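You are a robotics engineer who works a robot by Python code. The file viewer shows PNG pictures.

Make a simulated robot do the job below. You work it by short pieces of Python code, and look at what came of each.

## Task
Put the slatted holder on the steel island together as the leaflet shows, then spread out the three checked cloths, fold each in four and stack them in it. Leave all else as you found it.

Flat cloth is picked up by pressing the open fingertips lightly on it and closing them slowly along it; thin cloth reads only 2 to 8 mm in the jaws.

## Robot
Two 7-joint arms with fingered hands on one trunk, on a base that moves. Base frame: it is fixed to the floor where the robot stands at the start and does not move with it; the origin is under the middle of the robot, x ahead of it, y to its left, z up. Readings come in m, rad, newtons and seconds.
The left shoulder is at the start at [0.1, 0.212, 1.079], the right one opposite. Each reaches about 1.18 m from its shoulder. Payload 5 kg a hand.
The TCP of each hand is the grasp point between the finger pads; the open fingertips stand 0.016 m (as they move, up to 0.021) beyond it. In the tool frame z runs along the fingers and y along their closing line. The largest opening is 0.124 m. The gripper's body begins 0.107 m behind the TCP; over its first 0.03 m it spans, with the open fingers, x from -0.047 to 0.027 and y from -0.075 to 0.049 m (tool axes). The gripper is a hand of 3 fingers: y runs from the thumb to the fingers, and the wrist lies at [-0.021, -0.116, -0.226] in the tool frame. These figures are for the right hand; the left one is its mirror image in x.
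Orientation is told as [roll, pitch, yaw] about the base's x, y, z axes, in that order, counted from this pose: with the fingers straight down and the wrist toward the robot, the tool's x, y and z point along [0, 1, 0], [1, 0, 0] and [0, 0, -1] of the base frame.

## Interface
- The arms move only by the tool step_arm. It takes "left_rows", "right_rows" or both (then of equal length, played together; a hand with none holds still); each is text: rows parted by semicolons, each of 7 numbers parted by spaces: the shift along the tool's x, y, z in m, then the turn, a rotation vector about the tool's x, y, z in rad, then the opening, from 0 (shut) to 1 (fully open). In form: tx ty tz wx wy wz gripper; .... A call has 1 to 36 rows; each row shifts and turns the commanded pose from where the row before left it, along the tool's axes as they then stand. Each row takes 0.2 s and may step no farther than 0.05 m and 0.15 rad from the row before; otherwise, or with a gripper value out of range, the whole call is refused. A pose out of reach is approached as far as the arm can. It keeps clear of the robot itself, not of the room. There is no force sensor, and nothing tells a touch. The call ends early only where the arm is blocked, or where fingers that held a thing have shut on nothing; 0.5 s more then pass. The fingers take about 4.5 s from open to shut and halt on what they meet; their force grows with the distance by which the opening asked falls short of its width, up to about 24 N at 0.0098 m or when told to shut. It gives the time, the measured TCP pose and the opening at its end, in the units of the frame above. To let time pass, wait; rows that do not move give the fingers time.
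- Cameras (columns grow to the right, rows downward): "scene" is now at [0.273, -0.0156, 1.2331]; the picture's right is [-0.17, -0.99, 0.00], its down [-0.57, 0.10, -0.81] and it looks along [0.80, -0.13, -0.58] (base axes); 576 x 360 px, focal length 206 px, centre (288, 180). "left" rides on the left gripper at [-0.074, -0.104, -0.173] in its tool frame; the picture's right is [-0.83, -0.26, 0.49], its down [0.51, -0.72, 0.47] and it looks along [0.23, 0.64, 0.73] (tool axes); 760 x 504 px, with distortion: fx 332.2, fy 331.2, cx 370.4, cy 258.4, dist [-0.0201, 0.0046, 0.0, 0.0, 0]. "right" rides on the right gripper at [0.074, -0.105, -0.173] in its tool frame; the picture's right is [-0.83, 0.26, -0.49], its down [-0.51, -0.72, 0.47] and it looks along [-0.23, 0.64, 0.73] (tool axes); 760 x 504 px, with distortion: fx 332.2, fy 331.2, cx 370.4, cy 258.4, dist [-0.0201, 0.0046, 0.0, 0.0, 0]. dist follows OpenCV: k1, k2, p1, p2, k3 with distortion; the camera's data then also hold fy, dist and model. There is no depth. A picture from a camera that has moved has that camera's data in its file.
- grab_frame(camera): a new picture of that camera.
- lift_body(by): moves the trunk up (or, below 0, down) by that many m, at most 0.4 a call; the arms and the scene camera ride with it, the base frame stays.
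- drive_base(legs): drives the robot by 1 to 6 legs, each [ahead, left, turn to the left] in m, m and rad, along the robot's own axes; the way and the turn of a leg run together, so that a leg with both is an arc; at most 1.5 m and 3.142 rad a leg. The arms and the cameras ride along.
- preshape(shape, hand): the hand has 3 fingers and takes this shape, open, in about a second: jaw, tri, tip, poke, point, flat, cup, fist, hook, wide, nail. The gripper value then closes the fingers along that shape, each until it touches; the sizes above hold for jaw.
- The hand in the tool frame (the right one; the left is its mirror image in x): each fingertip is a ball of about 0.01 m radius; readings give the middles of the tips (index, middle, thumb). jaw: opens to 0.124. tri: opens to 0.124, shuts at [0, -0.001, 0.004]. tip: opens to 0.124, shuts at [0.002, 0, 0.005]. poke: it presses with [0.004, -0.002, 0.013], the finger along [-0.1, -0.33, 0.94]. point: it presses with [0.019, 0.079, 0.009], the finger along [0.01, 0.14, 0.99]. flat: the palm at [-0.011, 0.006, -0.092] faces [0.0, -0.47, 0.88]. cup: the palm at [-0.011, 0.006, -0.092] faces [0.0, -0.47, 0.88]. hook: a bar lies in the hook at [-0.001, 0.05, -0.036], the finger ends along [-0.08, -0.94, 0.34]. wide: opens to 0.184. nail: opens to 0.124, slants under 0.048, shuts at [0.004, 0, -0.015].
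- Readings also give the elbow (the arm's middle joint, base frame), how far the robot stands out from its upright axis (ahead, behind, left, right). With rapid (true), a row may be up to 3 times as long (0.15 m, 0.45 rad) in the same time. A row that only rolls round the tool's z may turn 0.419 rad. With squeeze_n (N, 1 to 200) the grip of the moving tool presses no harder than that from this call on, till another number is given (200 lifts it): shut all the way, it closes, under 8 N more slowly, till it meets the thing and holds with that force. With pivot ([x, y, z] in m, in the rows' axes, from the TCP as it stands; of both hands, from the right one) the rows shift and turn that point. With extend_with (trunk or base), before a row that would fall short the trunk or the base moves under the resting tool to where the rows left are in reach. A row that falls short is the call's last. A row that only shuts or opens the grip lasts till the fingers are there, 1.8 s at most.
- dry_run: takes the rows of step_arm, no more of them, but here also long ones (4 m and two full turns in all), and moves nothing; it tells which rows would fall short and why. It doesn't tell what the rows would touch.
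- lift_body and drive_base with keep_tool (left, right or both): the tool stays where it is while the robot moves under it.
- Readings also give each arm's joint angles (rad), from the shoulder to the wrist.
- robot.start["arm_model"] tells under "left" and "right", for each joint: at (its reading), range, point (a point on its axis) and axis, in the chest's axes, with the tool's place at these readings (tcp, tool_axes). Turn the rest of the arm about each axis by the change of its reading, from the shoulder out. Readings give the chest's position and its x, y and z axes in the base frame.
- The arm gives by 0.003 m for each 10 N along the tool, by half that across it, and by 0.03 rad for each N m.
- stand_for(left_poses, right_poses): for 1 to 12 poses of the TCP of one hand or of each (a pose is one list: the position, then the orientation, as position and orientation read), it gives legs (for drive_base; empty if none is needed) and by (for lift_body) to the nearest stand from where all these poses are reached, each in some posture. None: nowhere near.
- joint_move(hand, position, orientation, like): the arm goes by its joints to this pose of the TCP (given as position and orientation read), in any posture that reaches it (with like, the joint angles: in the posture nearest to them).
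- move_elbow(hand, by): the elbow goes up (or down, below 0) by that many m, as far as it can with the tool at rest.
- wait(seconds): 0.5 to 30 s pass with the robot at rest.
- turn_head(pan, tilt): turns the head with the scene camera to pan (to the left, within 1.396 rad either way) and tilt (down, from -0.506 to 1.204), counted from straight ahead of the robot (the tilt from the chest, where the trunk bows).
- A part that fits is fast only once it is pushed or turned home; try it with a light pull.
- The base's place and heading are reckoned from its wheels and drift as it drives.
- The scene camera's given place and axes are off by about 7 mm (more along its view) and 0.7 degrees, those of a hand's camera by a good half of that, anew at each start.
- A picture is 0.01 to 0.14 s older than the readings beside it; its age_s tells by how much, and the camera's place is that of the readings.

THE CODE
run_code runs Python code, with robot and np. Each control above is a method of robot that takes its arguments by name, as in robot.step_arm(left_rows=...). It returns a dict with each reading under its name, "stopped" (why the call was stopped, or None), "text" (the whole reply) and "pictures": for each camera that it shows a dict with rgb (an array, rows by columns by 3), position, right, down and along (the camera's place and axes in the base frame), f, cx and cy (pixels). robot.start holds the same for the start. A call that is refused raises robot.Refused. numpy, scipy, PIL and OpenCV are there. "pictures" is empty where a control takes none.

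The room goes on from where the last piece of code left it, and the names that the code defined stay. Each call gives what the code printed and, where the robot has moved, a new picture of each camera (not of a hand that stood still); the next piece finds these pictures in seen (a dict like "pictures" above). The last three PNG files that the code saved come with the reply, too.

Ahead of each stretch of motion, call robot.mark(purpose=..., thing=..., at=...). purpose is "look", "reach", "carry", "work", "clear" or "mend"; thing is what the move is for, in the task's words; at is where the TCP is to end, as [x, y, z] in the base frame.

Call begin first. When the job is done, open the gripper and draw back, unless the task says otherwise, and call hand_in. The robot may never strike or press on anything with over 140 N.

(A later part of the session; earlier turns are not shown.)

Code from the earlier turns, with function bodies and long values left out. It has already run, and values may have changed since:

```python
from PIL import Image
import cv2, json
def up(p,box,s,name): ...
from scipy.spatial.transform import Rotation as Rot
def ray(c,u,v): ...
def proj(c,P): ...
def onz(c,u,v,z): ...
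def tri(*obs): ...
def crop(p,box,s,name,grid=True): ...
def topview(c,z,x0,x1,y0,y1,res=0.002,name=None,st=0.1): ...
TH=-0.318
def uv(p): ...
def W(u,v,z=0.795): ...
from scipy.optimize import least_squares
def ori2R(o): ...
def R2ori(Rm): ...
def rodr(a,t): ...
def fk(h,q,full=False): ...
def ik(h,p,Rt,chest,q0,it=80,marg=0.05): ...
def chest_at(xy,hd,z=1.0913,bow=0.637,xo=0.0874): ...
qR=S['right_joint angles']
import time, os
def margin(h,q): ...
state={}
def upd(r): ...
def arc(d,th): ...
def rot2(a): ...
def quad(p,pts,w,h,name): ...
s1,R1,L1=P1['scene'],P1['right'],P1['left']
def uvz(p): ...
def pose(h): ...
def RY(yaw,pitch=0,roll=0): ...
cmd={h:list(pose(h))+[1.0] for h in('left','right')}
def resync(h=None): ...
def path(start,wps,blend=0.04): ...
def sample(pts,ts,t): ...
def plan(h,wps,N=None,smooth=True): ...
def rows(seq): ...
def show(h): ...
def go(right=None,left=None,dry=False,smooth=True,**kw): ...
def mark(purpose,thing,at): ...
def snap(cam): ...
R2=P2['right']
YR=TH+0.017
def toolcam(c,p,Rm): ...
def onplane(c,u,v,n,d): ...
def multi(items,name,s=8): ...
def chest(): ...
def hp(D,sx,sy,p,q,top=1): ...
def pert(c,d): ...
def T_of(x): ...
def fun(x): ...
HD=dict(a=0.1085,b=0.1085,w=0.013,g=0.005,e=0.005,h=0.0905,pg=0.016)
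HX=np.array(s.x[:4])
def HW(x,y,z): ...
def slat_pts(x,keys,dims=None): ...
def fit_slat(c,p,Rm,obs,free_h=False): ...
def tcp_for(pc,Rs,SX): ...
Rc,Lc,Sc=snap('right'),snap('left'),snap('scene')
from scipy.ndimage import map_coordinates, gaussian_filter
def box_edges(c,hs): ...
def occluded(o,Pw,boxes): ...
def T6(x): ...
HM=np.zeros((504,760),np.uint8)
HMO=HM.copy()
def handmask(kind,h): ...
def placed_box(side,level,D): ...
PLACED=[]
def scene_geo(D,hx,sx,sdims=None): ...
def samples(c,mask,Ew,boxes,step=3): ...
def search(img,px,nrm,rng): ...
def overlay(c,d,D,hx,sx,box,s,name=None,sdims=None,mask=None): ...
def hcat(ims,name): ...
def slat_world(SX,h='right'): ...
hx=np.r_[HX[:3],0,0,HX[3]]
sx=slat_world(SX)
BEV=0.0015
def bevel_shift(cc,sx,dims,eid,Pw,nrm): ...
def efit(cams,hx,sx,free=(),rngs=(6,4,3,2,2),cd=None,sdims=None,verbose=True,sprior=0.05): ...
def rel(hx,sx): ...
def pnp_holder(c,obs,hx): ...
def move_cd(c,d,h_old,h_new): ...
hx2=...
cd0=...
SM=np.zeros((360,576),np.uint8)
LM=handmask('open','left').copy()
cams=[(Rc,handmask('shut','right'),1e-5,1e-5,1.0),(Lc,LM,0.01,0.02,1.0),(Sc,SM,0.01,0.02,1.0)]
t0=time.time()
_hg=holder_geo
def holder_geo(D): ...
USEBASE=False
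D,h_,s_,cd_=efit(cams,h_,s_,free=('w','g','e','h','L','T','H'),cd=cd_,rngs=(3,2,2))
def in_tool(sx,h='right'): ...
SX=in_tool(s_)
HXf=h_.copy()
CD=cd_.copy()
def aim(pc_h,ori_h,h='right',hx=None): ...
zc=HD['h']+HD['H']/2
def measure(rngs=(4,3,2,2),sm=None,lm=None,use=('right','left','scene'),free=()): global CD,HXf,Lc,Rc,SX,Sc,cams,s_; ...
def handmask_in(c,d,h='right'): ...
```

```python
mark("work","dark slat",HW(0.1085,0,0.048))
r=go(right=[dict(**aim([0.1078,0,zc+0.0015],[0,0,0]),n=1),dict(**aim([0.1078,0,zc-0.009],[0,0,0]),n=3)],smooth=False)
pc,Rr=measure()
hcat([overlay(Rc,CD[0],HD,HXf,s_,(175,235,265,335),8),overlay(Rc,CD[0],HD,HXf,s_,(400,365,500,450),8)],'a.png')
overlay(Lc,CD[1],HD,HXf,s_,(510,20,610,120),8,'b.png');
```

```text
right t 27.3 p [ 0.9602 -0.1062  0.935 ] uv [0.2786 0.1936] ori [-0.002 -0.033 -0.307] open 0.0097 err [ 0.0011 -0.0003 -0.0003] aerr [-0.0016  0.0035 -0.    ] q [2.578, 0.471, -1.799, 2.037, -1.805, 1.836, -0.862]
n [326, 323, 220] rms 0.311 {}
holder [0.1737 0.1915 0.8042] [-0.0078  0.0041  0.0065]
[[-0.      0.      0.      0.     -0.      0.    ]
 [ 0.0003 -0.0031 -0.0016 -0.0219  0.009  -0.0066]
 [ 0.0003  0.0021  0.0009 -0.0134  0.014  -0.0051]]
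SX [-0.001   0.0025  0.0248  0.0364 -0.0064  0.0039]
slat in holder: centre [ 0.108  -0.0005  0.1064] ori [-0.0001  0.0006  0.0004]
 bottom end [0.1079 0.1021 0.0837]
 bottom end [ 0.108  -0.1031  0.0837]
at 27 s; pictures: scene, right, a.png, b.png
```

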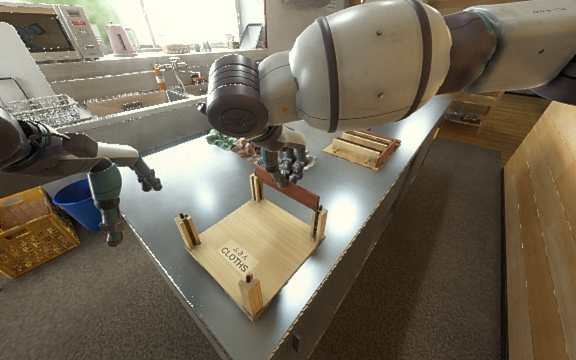

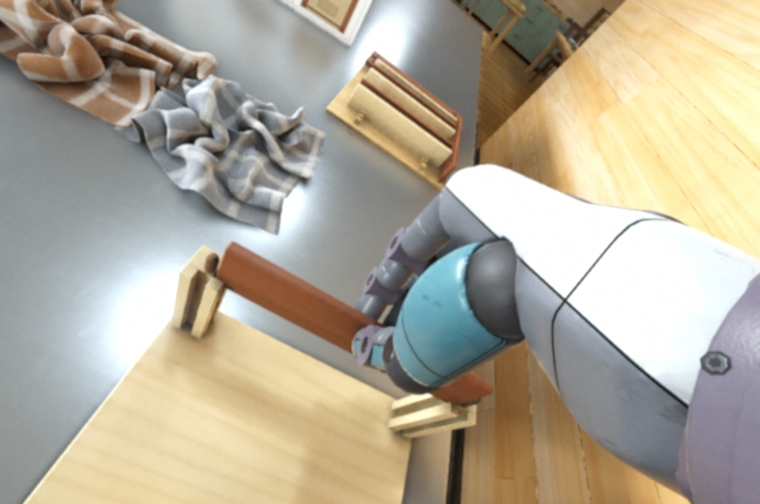

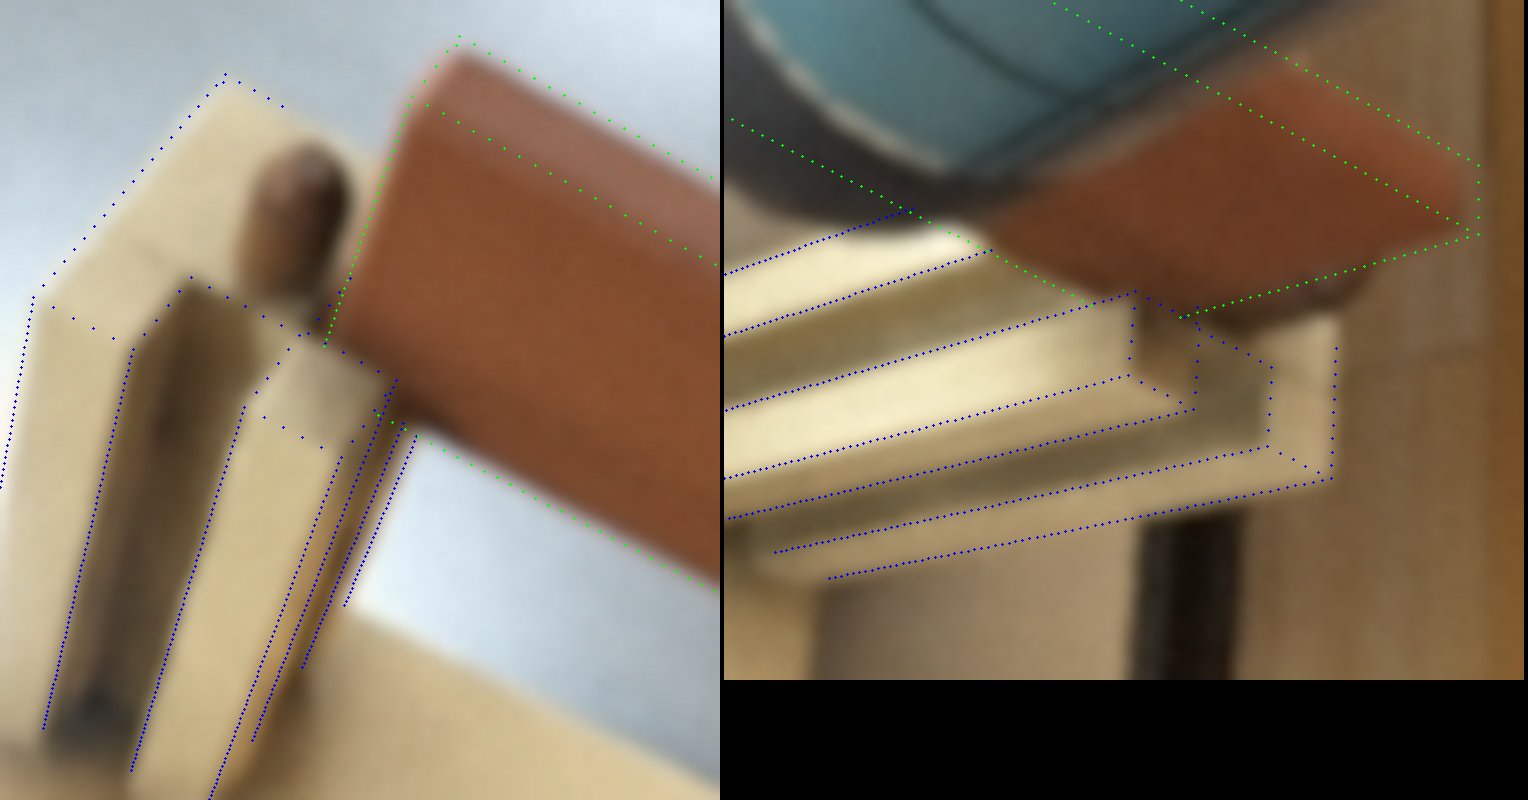

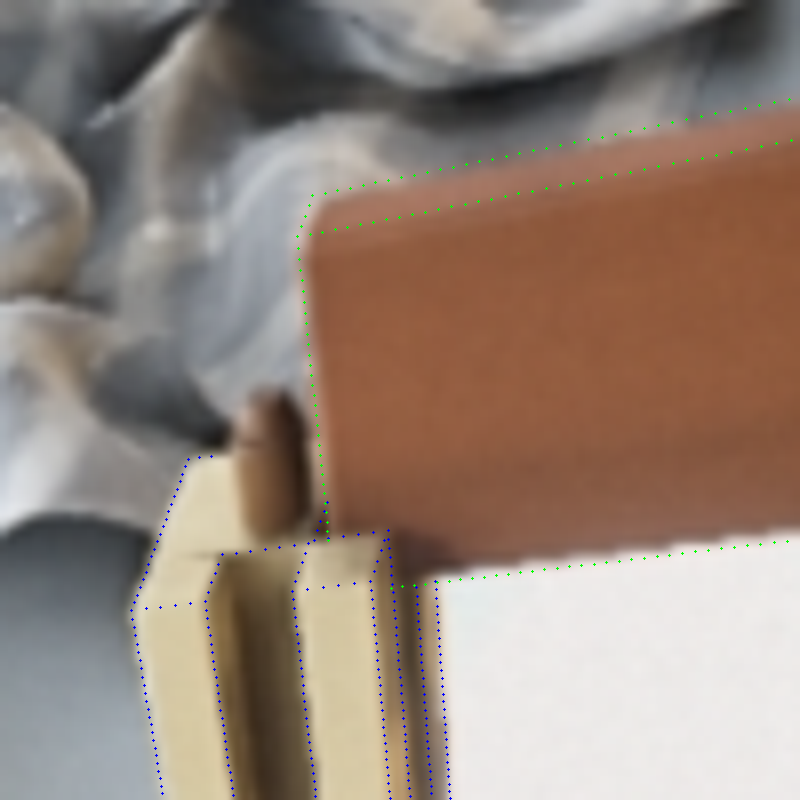

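```python
p_=cmd['right'][0]
r=go(right=[dict(p=p_+[0.0002,0.0003,-0.07],v=0.018),dict(p=p_+[0.0003,0.0003,-0.0845],v=0.006)],smooth=False)
pc,Rr=measure()
hcat([overlay(Rc,CD[0],HD,HXf,s_,(175,185,275,315),6),overlay(Rc,CD[0],HD,HXf,s_,(420,345,570,450),6)],'a.png')
overlay(Lc,CD[1],HD,HXf,s_,(510,60,640,190),8,'b.png');
```

```text
right t 28.9 p [ 0.9604 -0.1056  0.8521] uv [0.2786 0.1943] ori [-0.002 -0.033 -0.307] open 0.0098 err [ 0.001  -0.      0.0013] aerr [-0.0016  0.0035 -0.    ] q [2.531, 0.436, -1.936, 2.049, -1.883, 1.731, -0.771]
n [353, 313, 153] rms 0.293 {}
holder [0.1736 0.1916 0.8046] [-0.0092  0.0002  0.01  ]
[[ 0.     -0.      0.      0.     -0.      0.    ]
 [-0.001  -0.0022 -0.0025 -0.0255  0.0043 -0.0051]
 [-0.001   0.0023  0.0013 -0.0159  0.0095 -0.0028]]
SX [-0.0009  0.0026  0.0246  0.0502 -0.0024  0.    ]
slat in holder: centre [0.1085 0.0004 0.0229] ori [0.0047 0.0184 0.001 ]
 bottom end [0.108  0.1031 0.0006]
 bottom end [ 0.1082 -0.1021 -0.0003]
at 29 s; pictures: scene, right, a.png, b.png
```

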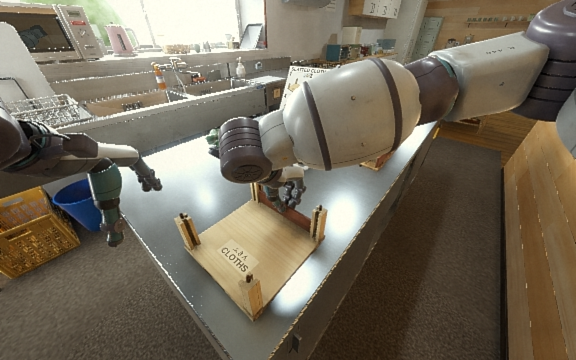

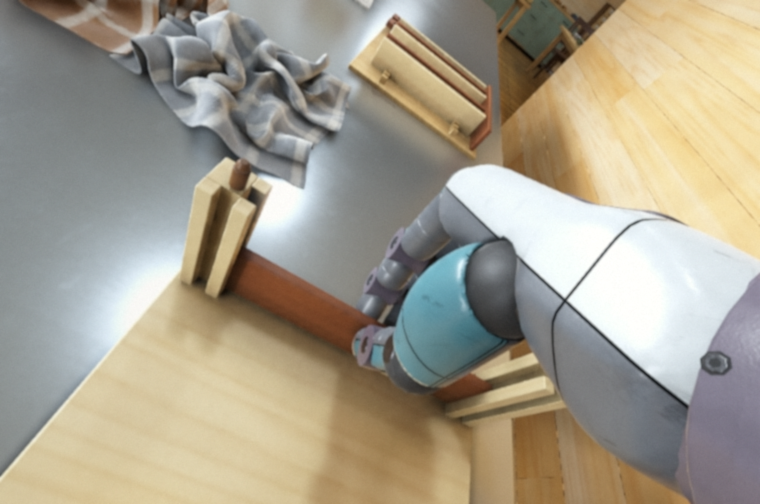

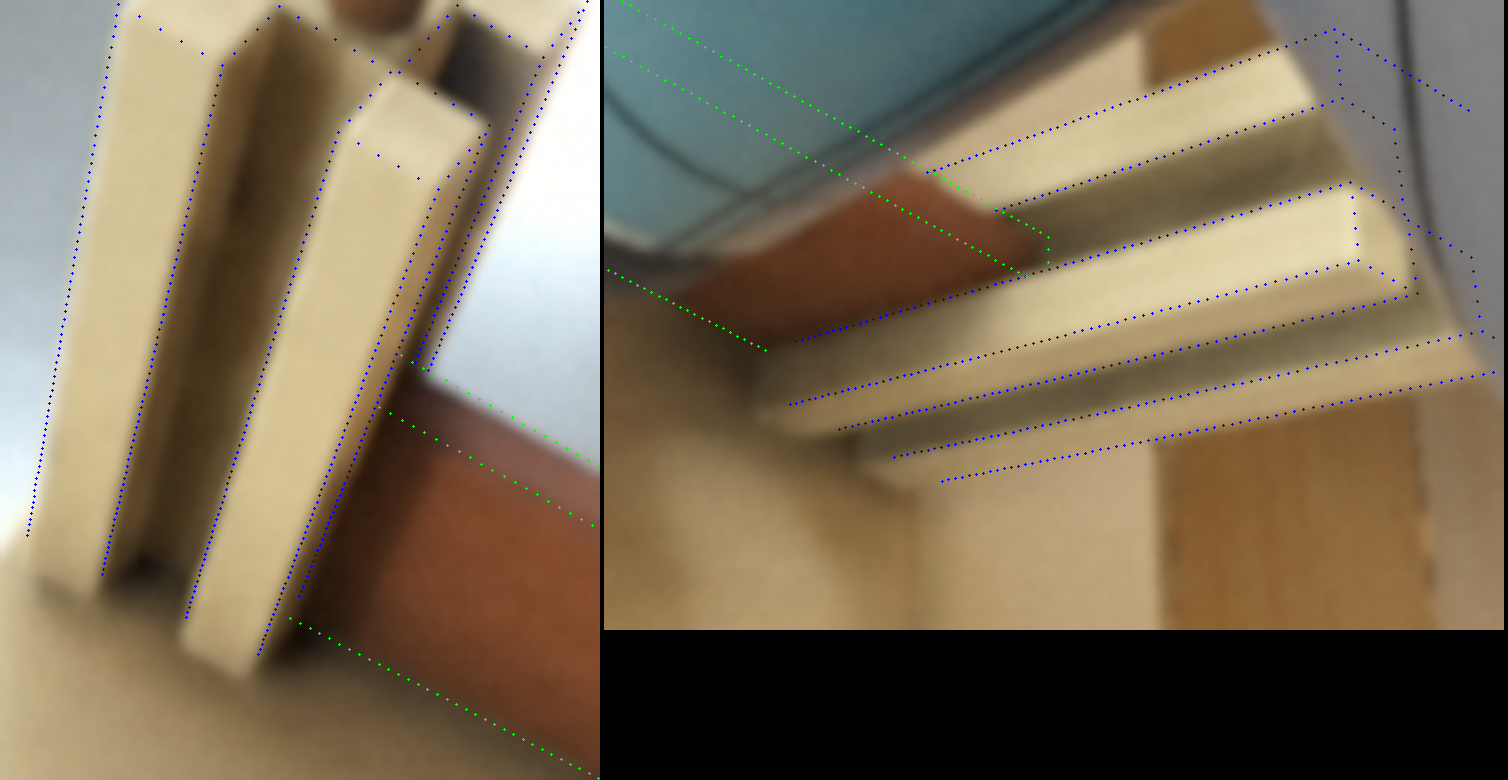

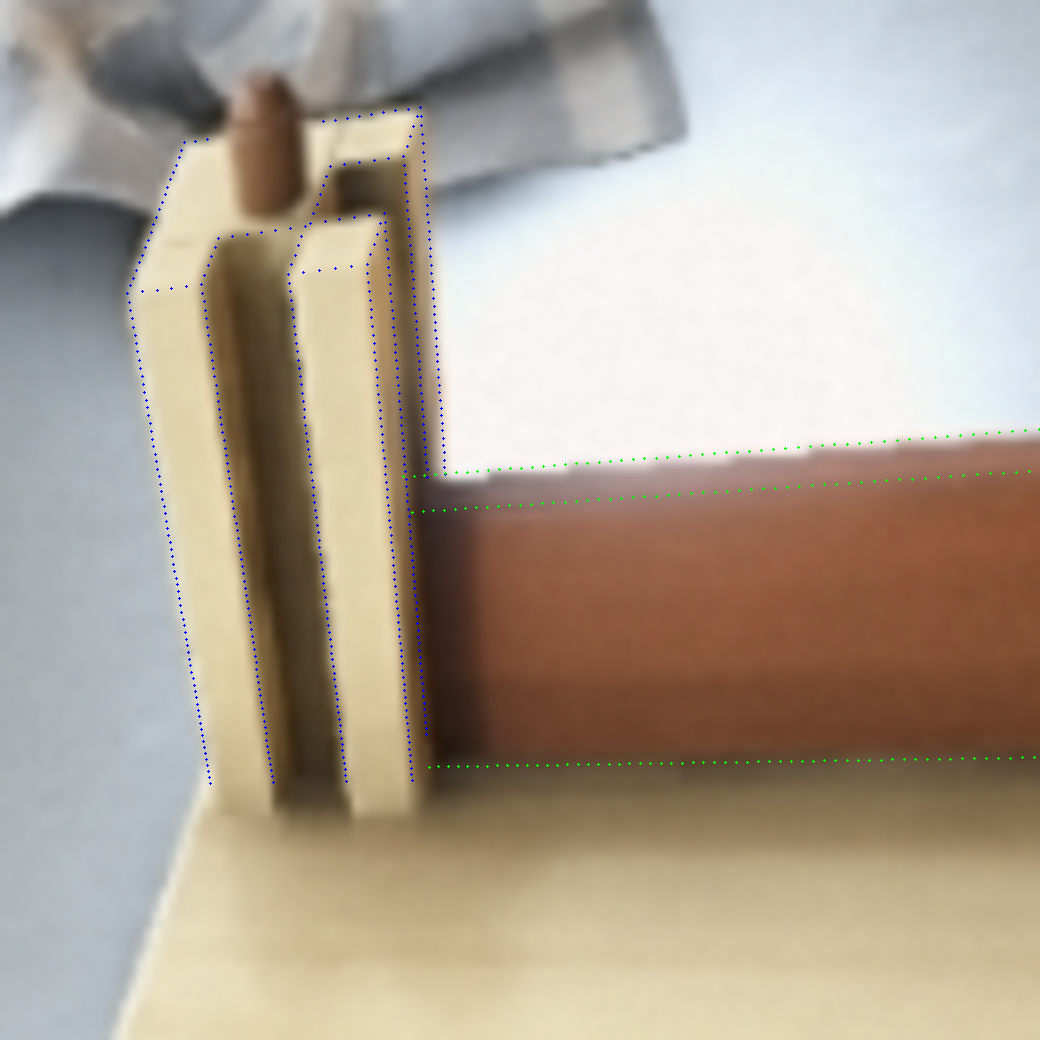

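```python
PLACED.append(('B',0))
mark("clear","dark slat",cmd['right'][0]+[0,0,0.06])
r=go(right=[dict(g=0.15,n=1)])
mark("reach","dark slat",W(0.777,0.217,0.842))
p_=cmd['right'][0]
wp=[dict(p=p_+[0,0,0.03],v=0.025),dict(p=W(0.36,0.2,0.93),g=0.13),dict(p=W(0.74,0.217,0.92),R=RY(YR+0.004,0.12)),dict(p=W(0.7775,0.217,0.875),v=0.025)]
go(right=wp+[dict(p=W(0.781,0.217,0.841))],dry=True)
r=go(right=wp)
print(state['right_fingertips'])
R8=snap('right'); crop(R8,(130,130,520,440),4,'a.png')
```

```text
right t 30.2 p [ 0.96   -0.1055  0.8498] uv [0.2782 0.1942] ori [-0.002 -0.033 -0.307] open 0.0168 err [ 0.0006  0.0001 -0.001 ] aerr [-0.0016  0.0035 -0.    ] q [2.529, 0.436, -1.937, 2.051, -1.885, 1.73, -0.77]
17 every row is in reach
right fingertips at the last pose, as now bent (base frame): [[1.464, -0.239, 0.833], [1.457, -0.261, 0.833], [1.427, -0.236, 0.84]]
right t 34.3 p [ 1.4421 -0.2405  0.8736] uv [0.7784 0.2167] ori [-0.001  0.12  -0.299] open 0.0168 err [ 0.0007 -0.0005 -0.0014] aerr [-0.0009  0.0003 -0.0019] q [2.365, 0.51, -1.894, 0.799, -1.775, 1.248, -2.0]
[[0.0091, 0.0183, 0.0049], [-0.0149, 0.0186, 0.0055], [0.0001, -0.0186, 0.0036]]
at 34 s; pictures: scene, right, a.png
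```

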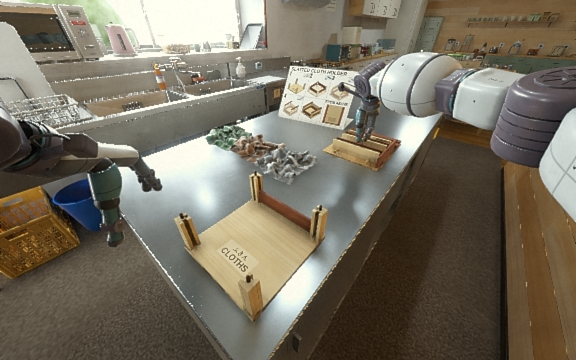

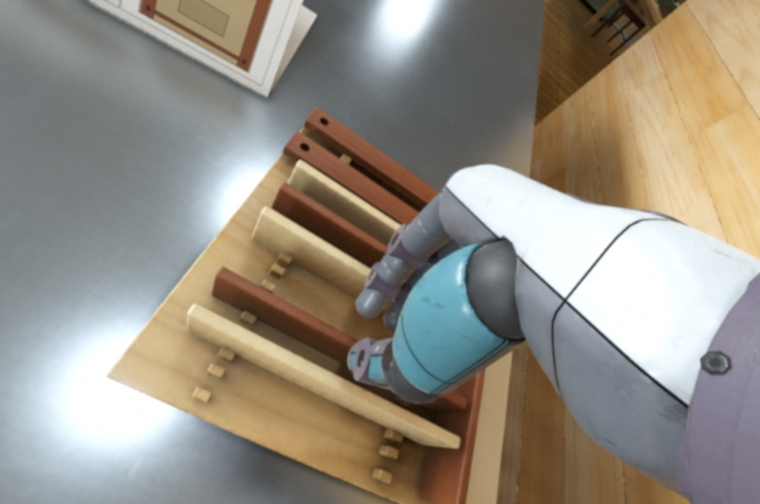

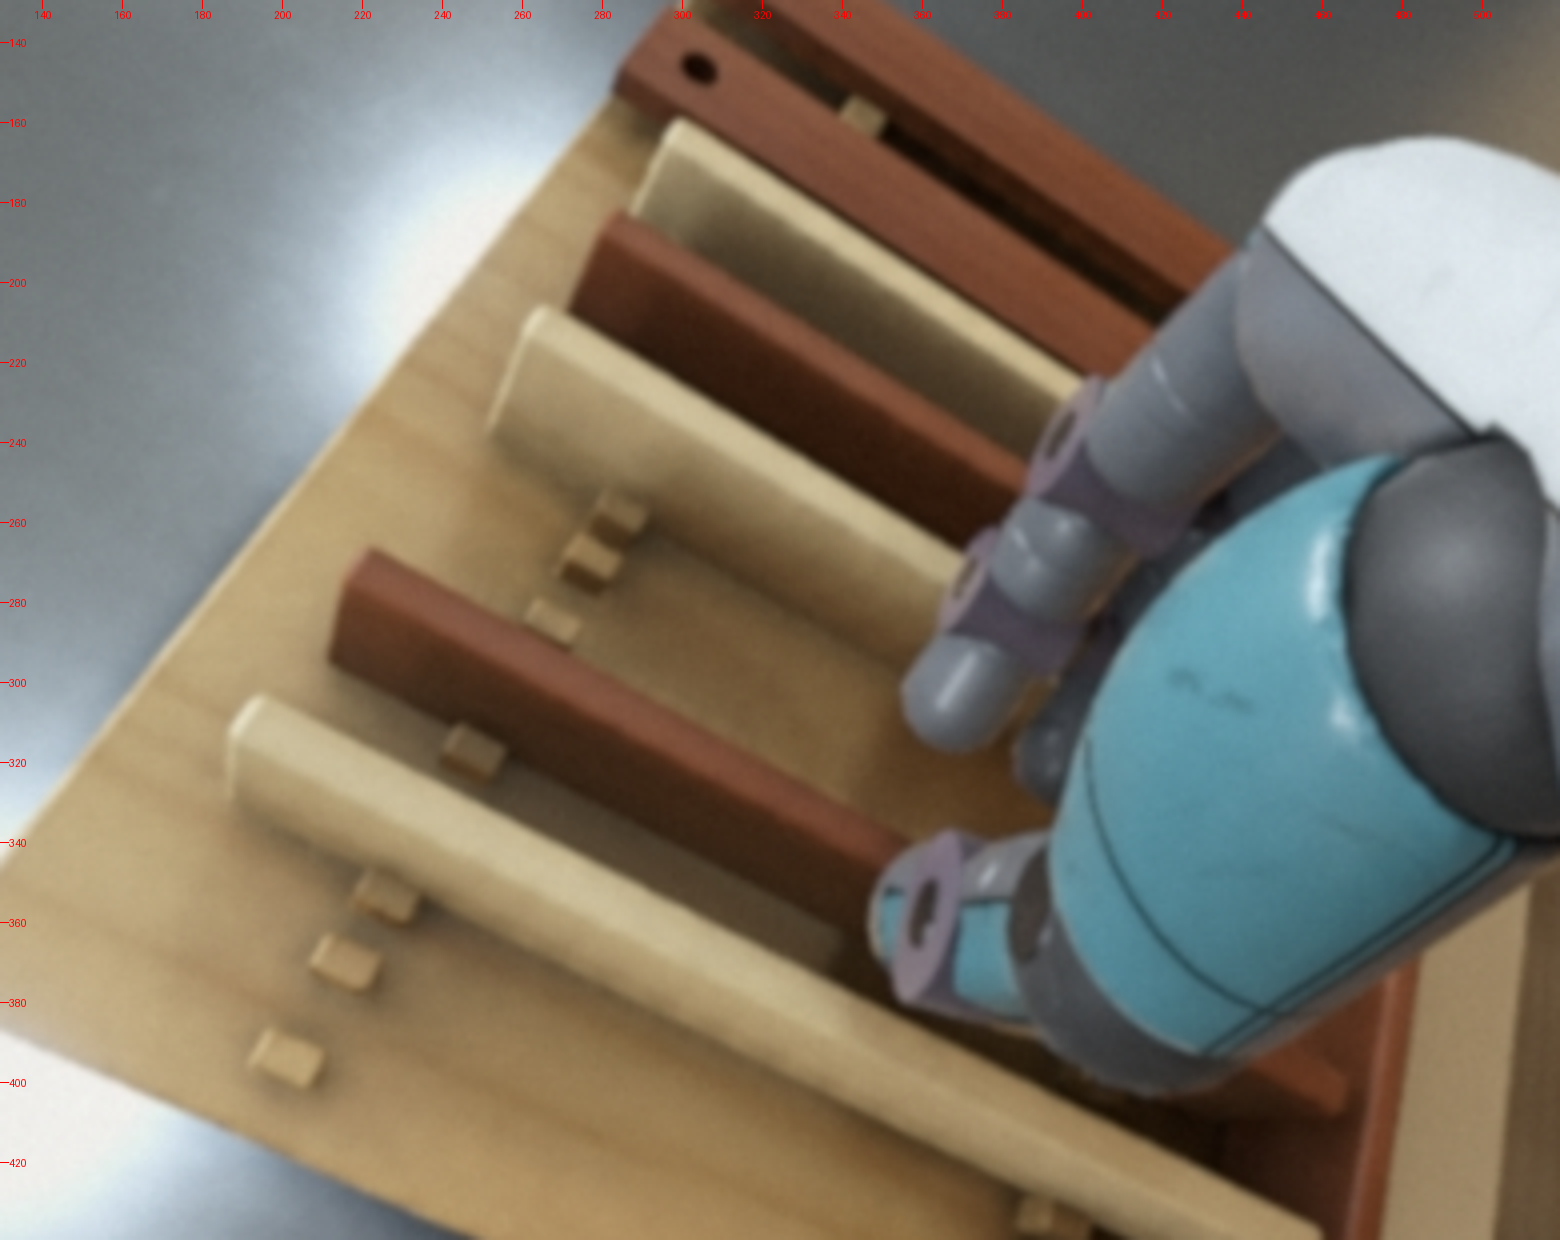

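```python
def ends(c,a,b,z=0.847):
    A=uv(onz(c,*a,z));B=uv(onz(c,*b,z)); print(A,B,'mid',(A+B)/2,'len',np.linalg.norm(A-B).round(4),'yaw',(np.arctan2(*(A-B)[::-1])-np.pi/2).round(4)); return (A+B)/2
for z in (0.847,0.844):
    ends(R8,(218.5,270),(466,403),z); ends(R8,(190.5,307.5),(459.5,443),z)
    for n,a in dict(l2=(262.5,208.5),d3=(282,184.5),l3=(297.5,161)).items(): print(n,uv(onz(R8,*a,z)))
print(uvz(tri((R8,304.3,146.5),(R2,197.7,93))[0]),uvz(tri((R8,324.5,121.5),(R2,217.3,79.3),(R1,450,151))[0]))
```

```text
[0.7709 0.317 ] [0.7735 0.1146] mid [0.7722 0.2158] len 0.2025 yaw 0.013
[0.7431 0.317 ] [0.7449 0.1139] mid [0.744  0.2155] len 0.2031 yaw 0.009
l2 [0.8263 0.3182]
d3 [0.8538 0.3174]
l3 [0.8823 0.3188]
[0.7719 0.3174] [0.7746 0.1121] mid [0.7733 0.2148] len 0.2053 yaw 0.013
[0.7438 0.3175] [0.7456 0.1115] mid [0.7447 0.2145] len 0.206 yaw 0.009
l2 [0.8282 0.3186]
d3 [0.8561 0.3178]
l3 [0.8849 0.3193]
[0.926  0.3258 0.8199] [0.9667 0.3245 0.8236]
at 34 s; pictures: none, as the robot has not moved
```

```python
r=go(right=[dict(p=W(0.7765,0.2165,0.858),v=0.012),dict(p=W(0.778,0.2165,0.849),n=1),dict(p=W(0.7805,0.2165,0.842),n=2)],smooth=False)
print(state['right_fingertips'])
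r=go(right=[dict(p=W(0.7765,0.2165,0.842),g=0.0,n=2),dict(n=2)],smooth=False)
print(state['right_fingertips'])
R8=snap('right'); crop(R8,(130,130,520,440),4,'a.png')
```

```text
right t 35.8 p [ 1.4444 -0.2406  0.8418] uv [0.7806 0.2174] ori [-0.002  0.119 -0.3  ] open 0.0166 err [ 0.0003  0.0008 -0.0002] aerr [-0.0022 -0.0004 -0.0028] q [2.327, 0.506, -1.897, 0.789, -1.789, 1.213, -1.986]
[[0.0091, 0.0183, 0.0049], [-0.0146, 0.0171, 0.0052], [0.0001, -0.0186, 0.0036]]
right t 37.0 p [ 1.4413 -0.2399  0.8406] uv [0.7774 0.2171] ori [ 0.    0.12 -0.3 ] open 0.0042 err [ 0.001   0.0002 -0.0014] aerr [-0.    -0.    -0.003] q [2.328, 0.511, -1.899, 0.806, -1.791, 1.215, -1.974]
[[0.0089, 0.0087, 0.0049], [-0.0152, 0.0095, 0.0039], [0.0003, -0.0148, 0.0028]]
at 37 s; pictures: scene, right, a.png
```

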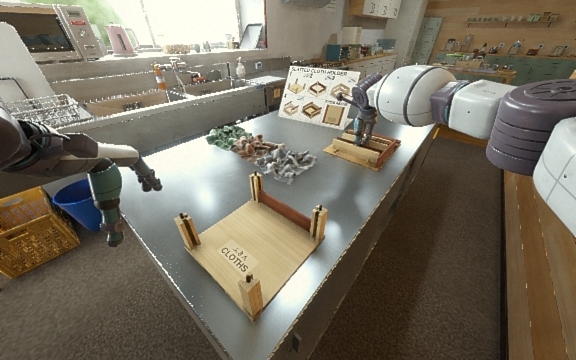

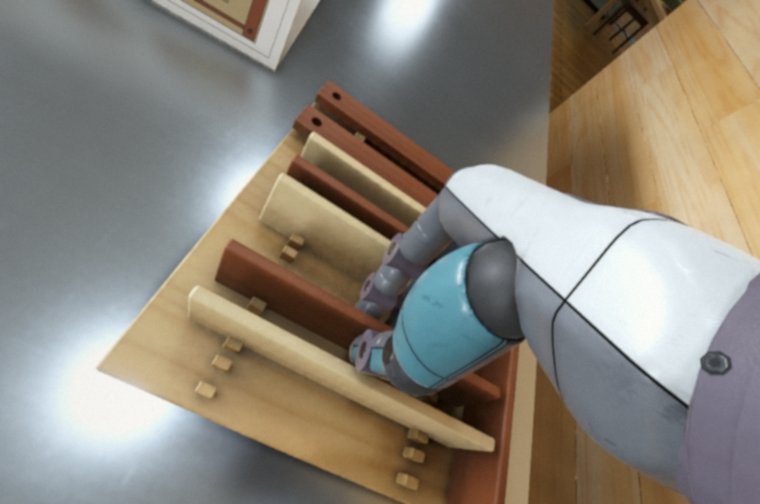

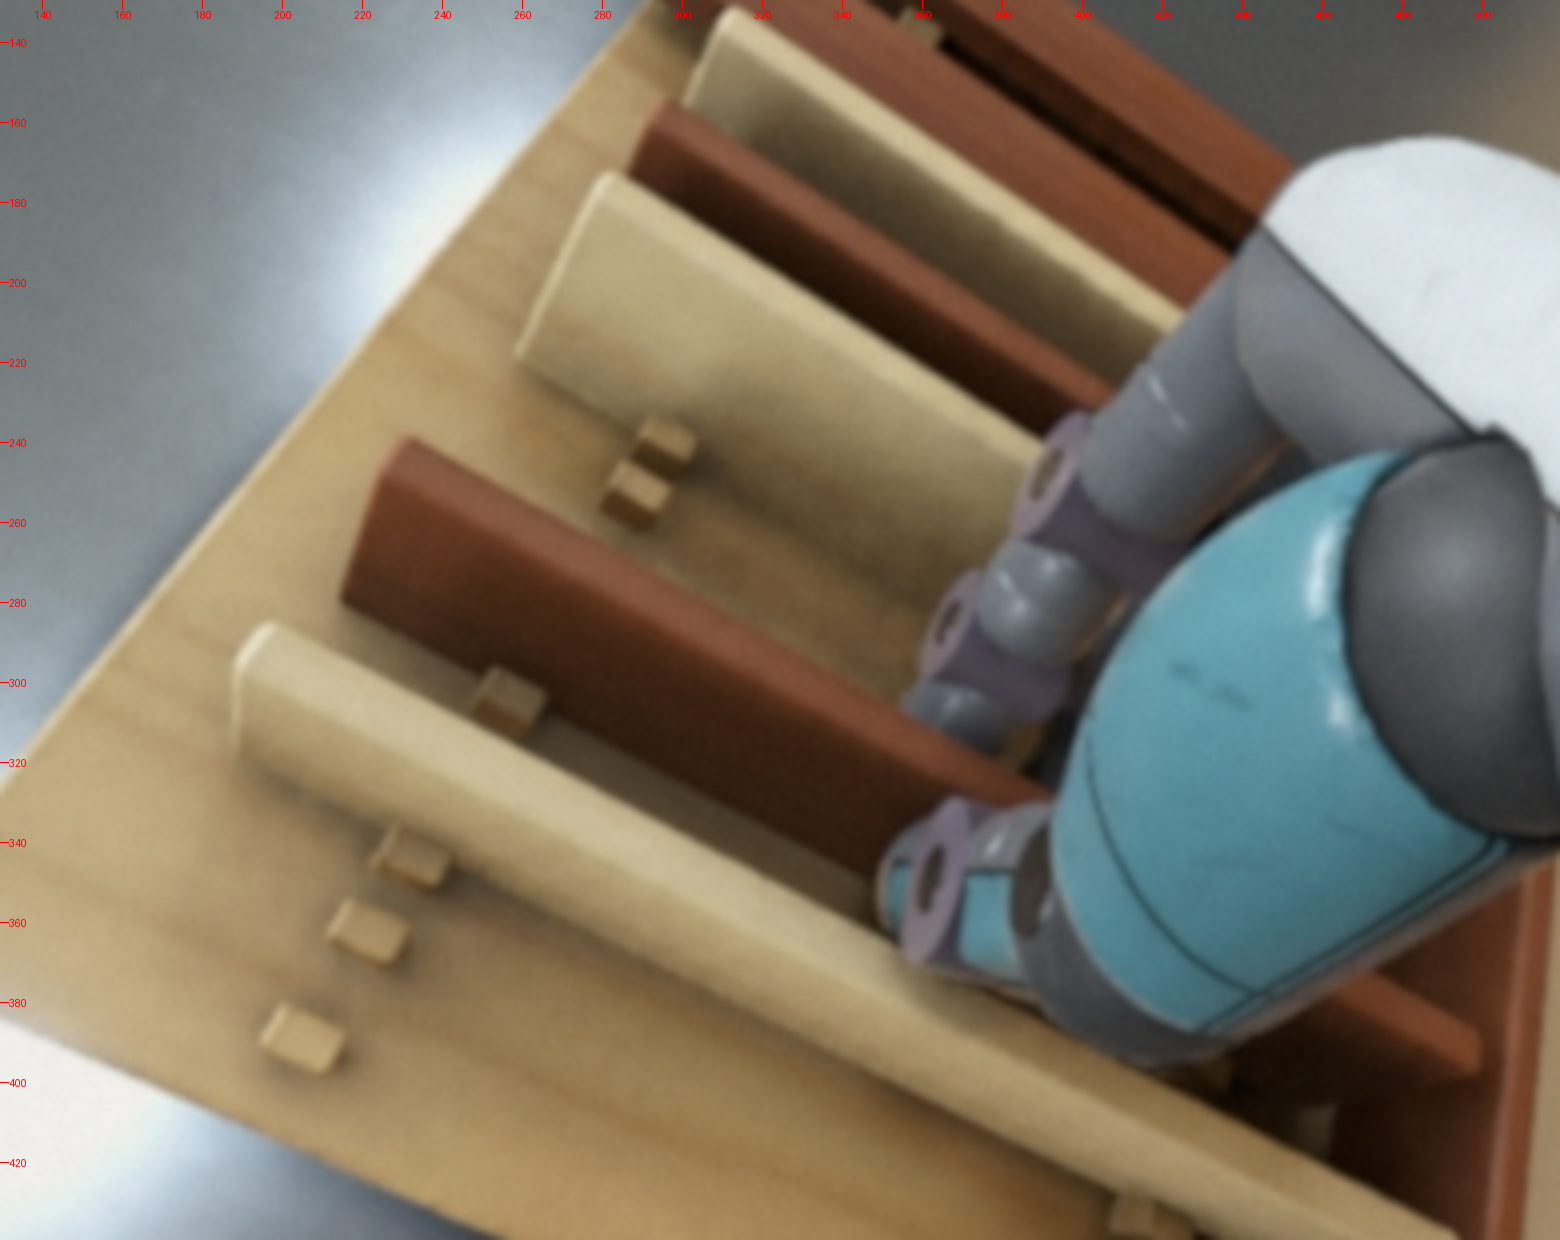

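```python
HX=np.r_[HXf[:3],HXf[5]]
ch=chest(); qRn=state['right_joint angles']; qLn=state['left_joint angles']
for nm,(u,v,z,yaw) in dict(front=(0.065,0.19,0.96,0),frontlo=(0.065,0.19,0.85,0),left=(0.174,0.3,0.96,1.571),right=(0.174,0.083,0.96,1.571),rightlo=(0.174,0.083,0.85,1.571),rightm=(0.174,0.083,0.9,-1.571),dx=(0.8,0.105,0.84,1.571),d3=(0.856,0.216,0.84,0),l3=(0.885,0.216,0.84,0),r1=(0.926,0.216,0.82,0),r2=(0.966,0.216,0.82,0)).items():
    best=None
    for q0 in (qRn,qR,[2.6,0.5,-1.8,2.0,-1.8,1.8,-0.9],[1.9,0.5,-1.8,1.0,-1.8,1.5,-0.3],[2.2,0.5,-1,1.0,0,-1.0,0]):
        q,e,el=ik('right',W(u,v,z),RY(TH+yaw),ch,q0,marg=0.03)
        if best is None or e<best[1]-1e-3: best=(q,e,el)
    print(nm,round(best[1],4),best[0].round(2),uvz(best[2]))
TCL=toolcam(Lc,*pose('left'))
def cam_at(tc,p,Rm):
    d=dict(tc); d['position']=p+Rm@tc['position']
    for k in('right','down','along'): d[k]=Rm@tc[k]
    return d
pts=np.array([HW(sx*0.115,sy*0.115,z) for sx in(-1,1) for sy in(-1,1) for z in(0.02,0.15)])
out=[]
for u in np.arange(-0.1,0.26,0.05):
  for v in np.arange(0.42,0.7,0.05):
    for z in (0.95,1.0,1.05):
      for yaw in np.arange(-1.2,0.9,0.15):
        for pit in (0,-0.2,-0.4):
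          p=W(u,v,z);Rm=RY(TH+yaw,pit); c=cam_at(TCL,p,Rm)
          if uv(c['position'])[1]<0.46 and uv(c['position'])[0]>-0.2: continue
          if ((pts-c['position'])@c['along']).min()<0.1: continue
          px=proj(c,pts); ok=(px[:,0]>10)&(px[:,0]<750)&(px[:,1]>10)&(px[:,1]<494)
          if not ok.all(): continue
          if handmask('open','left')[px[:,1].astype(int),px[:,0].astype(int)].any(): continue
          cost=np.linalg.norm(c['position']-HW(0,0,0.1))+0.1*abs(yaw-0.81)+0.1*abs(pit)
          out.append((round(cost,3),round(u,2),round(v,2),z,round(yaw,2),pit))
out.sort(); n=0
for o in out:
    q,e,el=ik('left',W(*o[1:4]),RY(TH+o[4],o[5]),ch,qLn,marg=0.05)
    if e<0.002:
        print(o,q.round(2),uvz(el)); n+=1
        if n>8: break
```

```text
front 0.0 [ 2.64  0.13 -1.67  2.08 -1.49  1.92 -0.47] [ 0.3243 -0.0493  1.2758]
frontlo 0.0 [ 2.46  0.1  -1.78  2.11 -1.67  1.89 -0.37] [ 0.3334 -0.0179  1.1935]
left 0.0 [ 2.55  0.51 -1.74  1.96 -1.74  0.97 -2.33] [ 0.4322 -0.1885  1.2223]
right 0.0 [ 2.67  0.92 -1.77  2.45 -1.74  1.02 -2.26] [ 0.4599 -0.3869  1.2163]
rightlo 0.0 [ 2.51  0.9  -1.91  2.48 -2.08  0.95 -2.13] [ 0.4737 -0.3661  1.1639]
rightm 0.0002 [ 2.6   0.4  -1.9   1.98 -0.88  1.78  0.7 ] [ 0.4059 -0.1451  1.2432]
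dx 0.0001 [ 1.92  0.68 -0.77  0.73  1.45 -1.36 -0.88] [ 0.4674 -0.2677  0.9942]
d3 0.0002 [ 2.26  0.37 -1.89  0.42 -1.81  1.09 -2.15] [ 0.4204 -0.1113  1.0906]
l3 0.0125 [ 2.21  0.27 -1.85  0.16 -1.76  1.03 -2.31] [ 0.3942 -0.0697  1.0711]
r1 0.0449 [ 2.24  0.38 -2.1   0.36 -1.6   0.93 -2.18] [ 0.3906 -0.0667  1.0446]
r2 0.0736 [ 2.14  0.26 -0.9   0.06 -2.67  0.94 -2.41] [ 0.4234 -0.1225  1.0284]
(np.float64(0.59), np.float64(0.15), np.float64(0.47), 1.05, np.float64(-0.6), 0) [ 1.9   0.67 -0.58  1.45  1.65 -1.83 -0.66] [-0.2462  0.4154  0.9932]
(np.float64(0.602), np.float64(-0.05), np.float64(0.42), 0.95, np.float64(-0.15), -0.4) [ 0.68  1.25  0.26  2.08  1.93 -1.06 -0.54] [-0.6072  0.2923  0.9413]
(np.float64(0.603), np.float64(0.15), np.float64(0.42), 1.0, np.float64(-0.75), -0.4) [ 1.64  0.72 -0.43  1.56  1.94 -1.61 -0.81] [-0.2956  0.3946  0.9073]
(np.float64(0.603), np.float64(0.2), np.float64(0.47), 1.05, np.float64(-0.75), 0) [ 1.98  0.56 -0.64  1.29  1.65 -1.87 -0.82] [-0.1907  0.4083  1.0124]
(np.float64(0.604), np.float64(-0.1), np.float64(0.42), 1.0, np.float64(-0.0), -0.2) [ 0.8   1.24  0.35  2.13  1.77 -1.36 -0.24] [-0.5957  0.3038  0.9457]
(np.float64(0.606), np.float64(0.05), np.float64(0.47), 1.0, np.float64(-0.45), -0.2) [ 1.58  0.93 -0.37  1.7   1.8  -1.59 -0.62] [-0.3975  0.3939  0.9321]
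(np.float64(0.606), np.float64(0.25), np.float64(0.42), 1.0, np.float64(-1.05), -0.2) [ 1.9   0.46 -0.63  1.19  1.82 -1.86 -1.06] [-0.1502  0.3896  0.9767]
(np.float64(0.608), np.float64(0.1), np.float64(0.47), 1.0, np.float64(-0.6), -0.2) [ 1.68  0.81 -0.45  1.57  1.81 -1.67 -0.73] [-0.3312  0.4039  0.9358]
(np.float64(0.609), np.float64(0.1), np.float64(0.47), 1.05, np.float64(-0.6), 0) [ 1.86  0.75 -0.53  1.53  1.7  -1.85 -0.65] [-0.289   0.417   0.9846]
at 37 s; pictures: none, as the robot has not moved
```

```python
def coarse(c,d,mask,hx,sx=None,rng=22):
    cc=pert(c,d); Ew,boxes,tag=scene_geo(HD,hx,sx); Ew=Ew[tag==0]
    ids,al=samples(cc,mask,Ew,boxes)
    Pw=Ew[ids,0]*(1-al[:,None])+Ew[ids,1]*al[:,None]; px=proj(cc,Pw)
    t=proj(cc,Pw+1e-3*(Ew[ids,1]-Ew[ids,0]))-px; t/=np.linalg.norm(t,axis=1)[:,None]; nrm=np.stack([t[:,1],-t[:,0]],1)
    img=gaussian_filter(c['rgb'].astype(float),(1,1,0)); gy,gx=np.gradient(img,axis=(0,1)); Hh,Ww=img.shape[:2]
    best=(-1,0,0)
    for dx in range(-rng,rng+1):
        for dy in range(-rng,rng+1):
            u=np.clip(np.round(px[:,0]+dx).astype(int),0,Ww-1);v=np.clip(np.round(px[:,1]+dy).astype(int),0,Hh-1)
            s=np.sqrt(np.minimum(np.linalg.norm(gx[v,u]*nrm[:,:1]+gy[v,u]*nrm[:,1:],axis=1),30)).mean()
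            if s>best[0]: best=(s,dx,dy)
    dep=((Pw-cc['position'])@cc['along']).mean()
    sh=(best[1]*cc['right']+best[2]*cc['down'])*dep/cc['f']; print('coarse',best,len(px))
    return sh
SX=np.array([0,-0.001,0.0175,0.0,0,0]); 
mark("carry","dark slat",HW(-0.1085,0,0.042))
pt,Rt=tcp_for(HW(-0.1085,0,0.0923+0.0227+0.024),RY(HX[3]),SX)
wr=[dict(p=W(0.779,0.2165,0.862),v=0.009),dict(p=W(0.775,0.2165,0.90),v=0.025),dict(p=W(0.6,0.21,0.975),R=RY(YR)),dict(p=pt+[0,0,0.012],R=Rt),dict(p=pt,v=0.01)]
wl=[dict(p=W(0.05,0.5,1.0),R=RY(TH-0.5,-0.2),n=14),dict(n=10)]
go(right=wr,left=wl,dry=True)
```

```text
24 every row is in reach
left fingertips at the last pose, as now bent (base frame): [[0.881, 0.198, 1.01], [0.9, 0.215, 1.009], [0.791, 0.307, 0.984]]
right fingertips at the last pose, as now bent (base frame): [[0.768, -0.036, 0.956], [0.762, -0.06, 0.957], [0.744, -0.038, 0.958]]
at 37 s; pictures: scene
```

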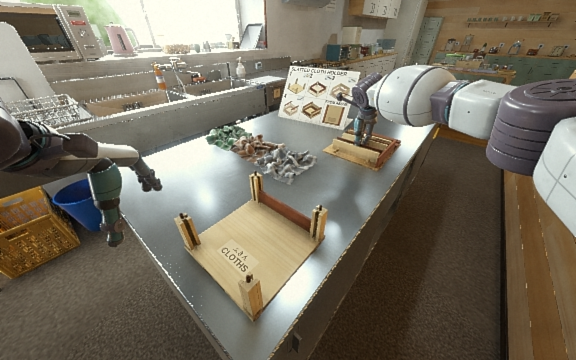

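```python
r=go(right=wr,left=wl)
Rc,Lc,Sc=snap('right'),snap('left'),snap('scene')
hcat([overlay(Rc,CD[0],HD,HXf,slat_world(SX),(130,0,560,470),2),overlay(Lc,np.zeros(6),HD,HXf,slat_world(SX),(370,0,760,470),2)],'a.png')
```

```text
right t 42.4 p [ 0.7581 -0.0412  0.9605] uv [0.0663 0.1922] ori [-0.002  0.005 -0.312] open 0.0018 err [ 0.0008  0.0015 -0.0006] aerr [-0.0004  0.0054 -0.004 ] q [2.697, 0.129, -1.717, 2.079, -1.464, 1.852, -0.487]
left t 42.4 p [0.84   0.2554 1.0004] uv [0.0514 0.4995] ori [ 0.002 -0.199 -0.819] open 0.1237 err [ 0.0012 -0.0009  0.0004] aerr [ 0.0021 -0.0007 -0.0006] q [1.606, 0.867, -0.337, 1.592, 1.78, -1.689, -0.71]
at 42 s; pictures: scene, right, left, a.png
```

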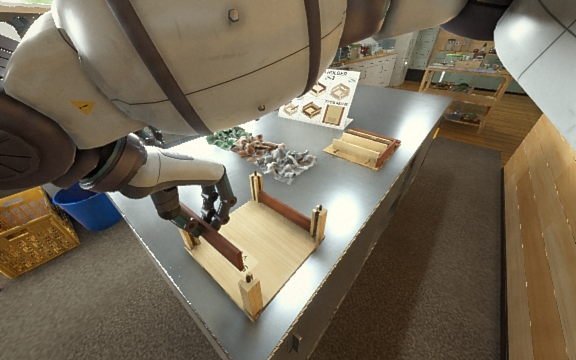

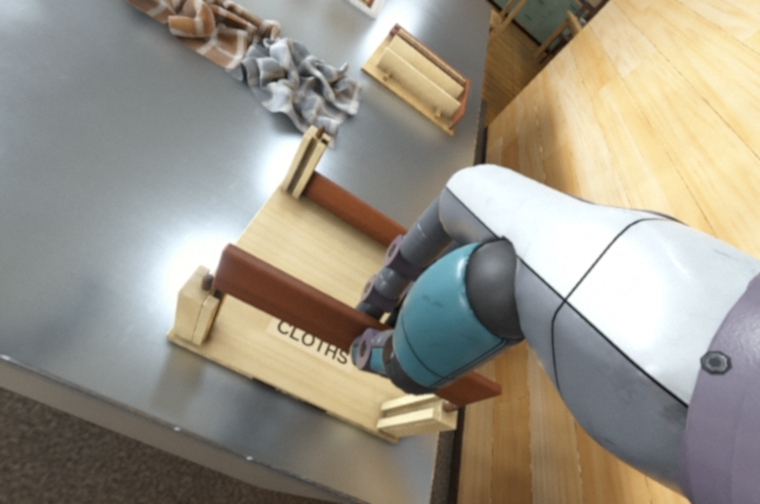

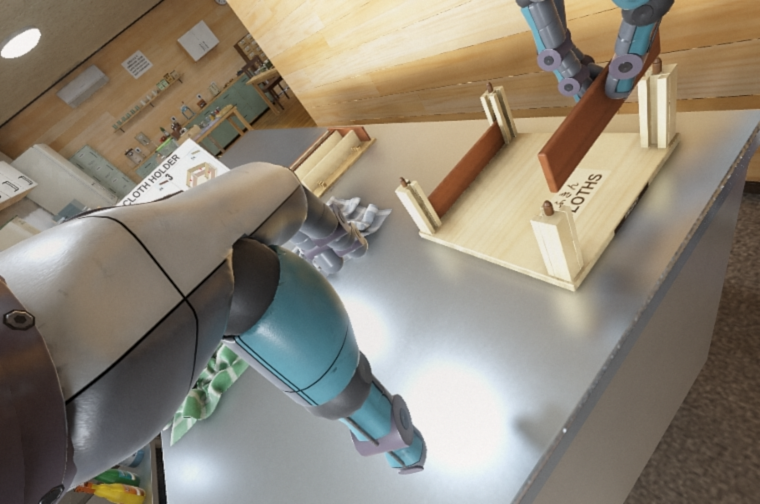

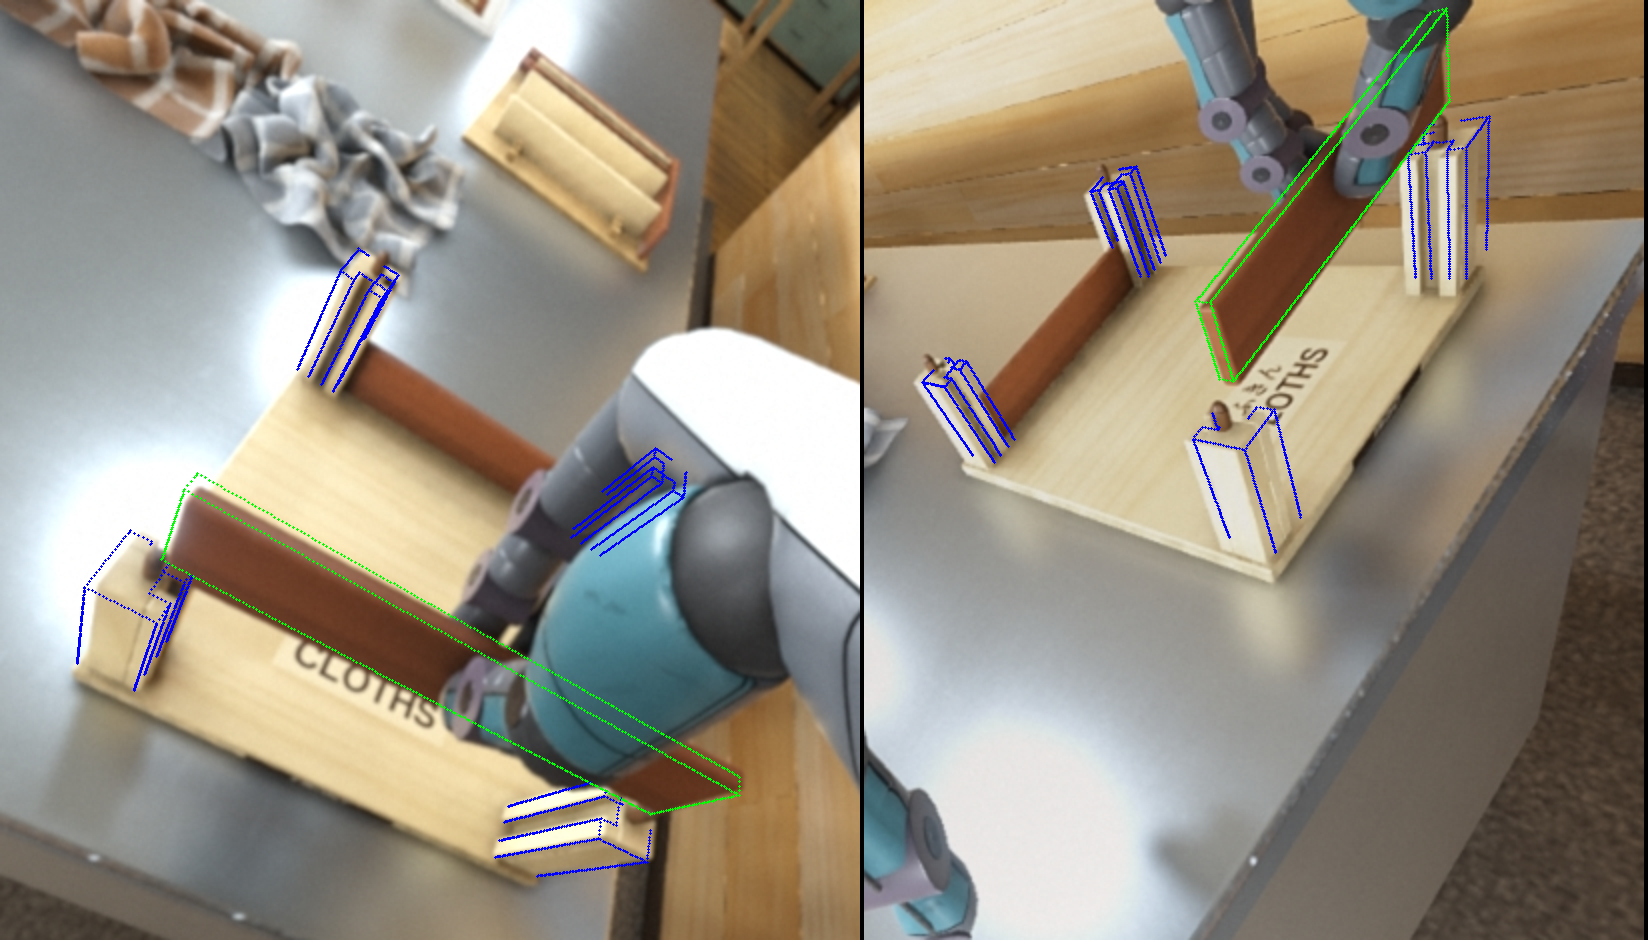

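```python
print(state['right_fingertips'])
crop(Lc,(500,0,700,220),6,'a.png')
LM=handmask('open','left').copy()
sh=coarse(Lc,np.zeros(6),LM|handmask_in(Lc,np.zeros(6)),HXf,slat_world(SX)); CD[1]=np.r_[-sh,0,0,0]
SX=np.array([0,-0.003,0.020,0.0,0,0.0])
pc,Rr=measure(rngs=(7,5,4,3,2,2))
hcat([overlay(Rc,CD[0],HD,HXf,s_,(160,220,510,450),3),overlay(Lc,CD[1],HD,HXf,s_,(520,0,690,290),3)],'b.png')
```

```text
[[0.0075, 0.0069, 0.005], [-0.0155, 0.0091, 0.0038], [0.0003, -0.0148, 0.0028]]
coarse (np.float64(4.518672110302171), -5, 0) 403
n [378, 446, 191] rms 0.301 {}
holder [0.176  0.189  0.8045] [-0.0068 -0.0001  0.0085]
[[ 0.      0.      0.      0.     -0.      0.    ]
 [ 0.0036 -0.0026 -0.0059 -0.0161  0.0125 -0.0063]
 [-0.007  -0.0034 -0.0001 -0.0083 -0.0076 -0.0055]]
SX [-0.0008  0.0001  0.0206  0.0566 -0.0541  0.0081]
slat in holder: centre [-0.1095  0.0023  0.1355] ori [-0.0497  0.0626 -0.0119]
 bottom end [-0.1101  0.1037  0.1077]
 bottom end [-0.1119 -0.1013  0.1179]
at 42 s; pictures: a.png, b.png
```

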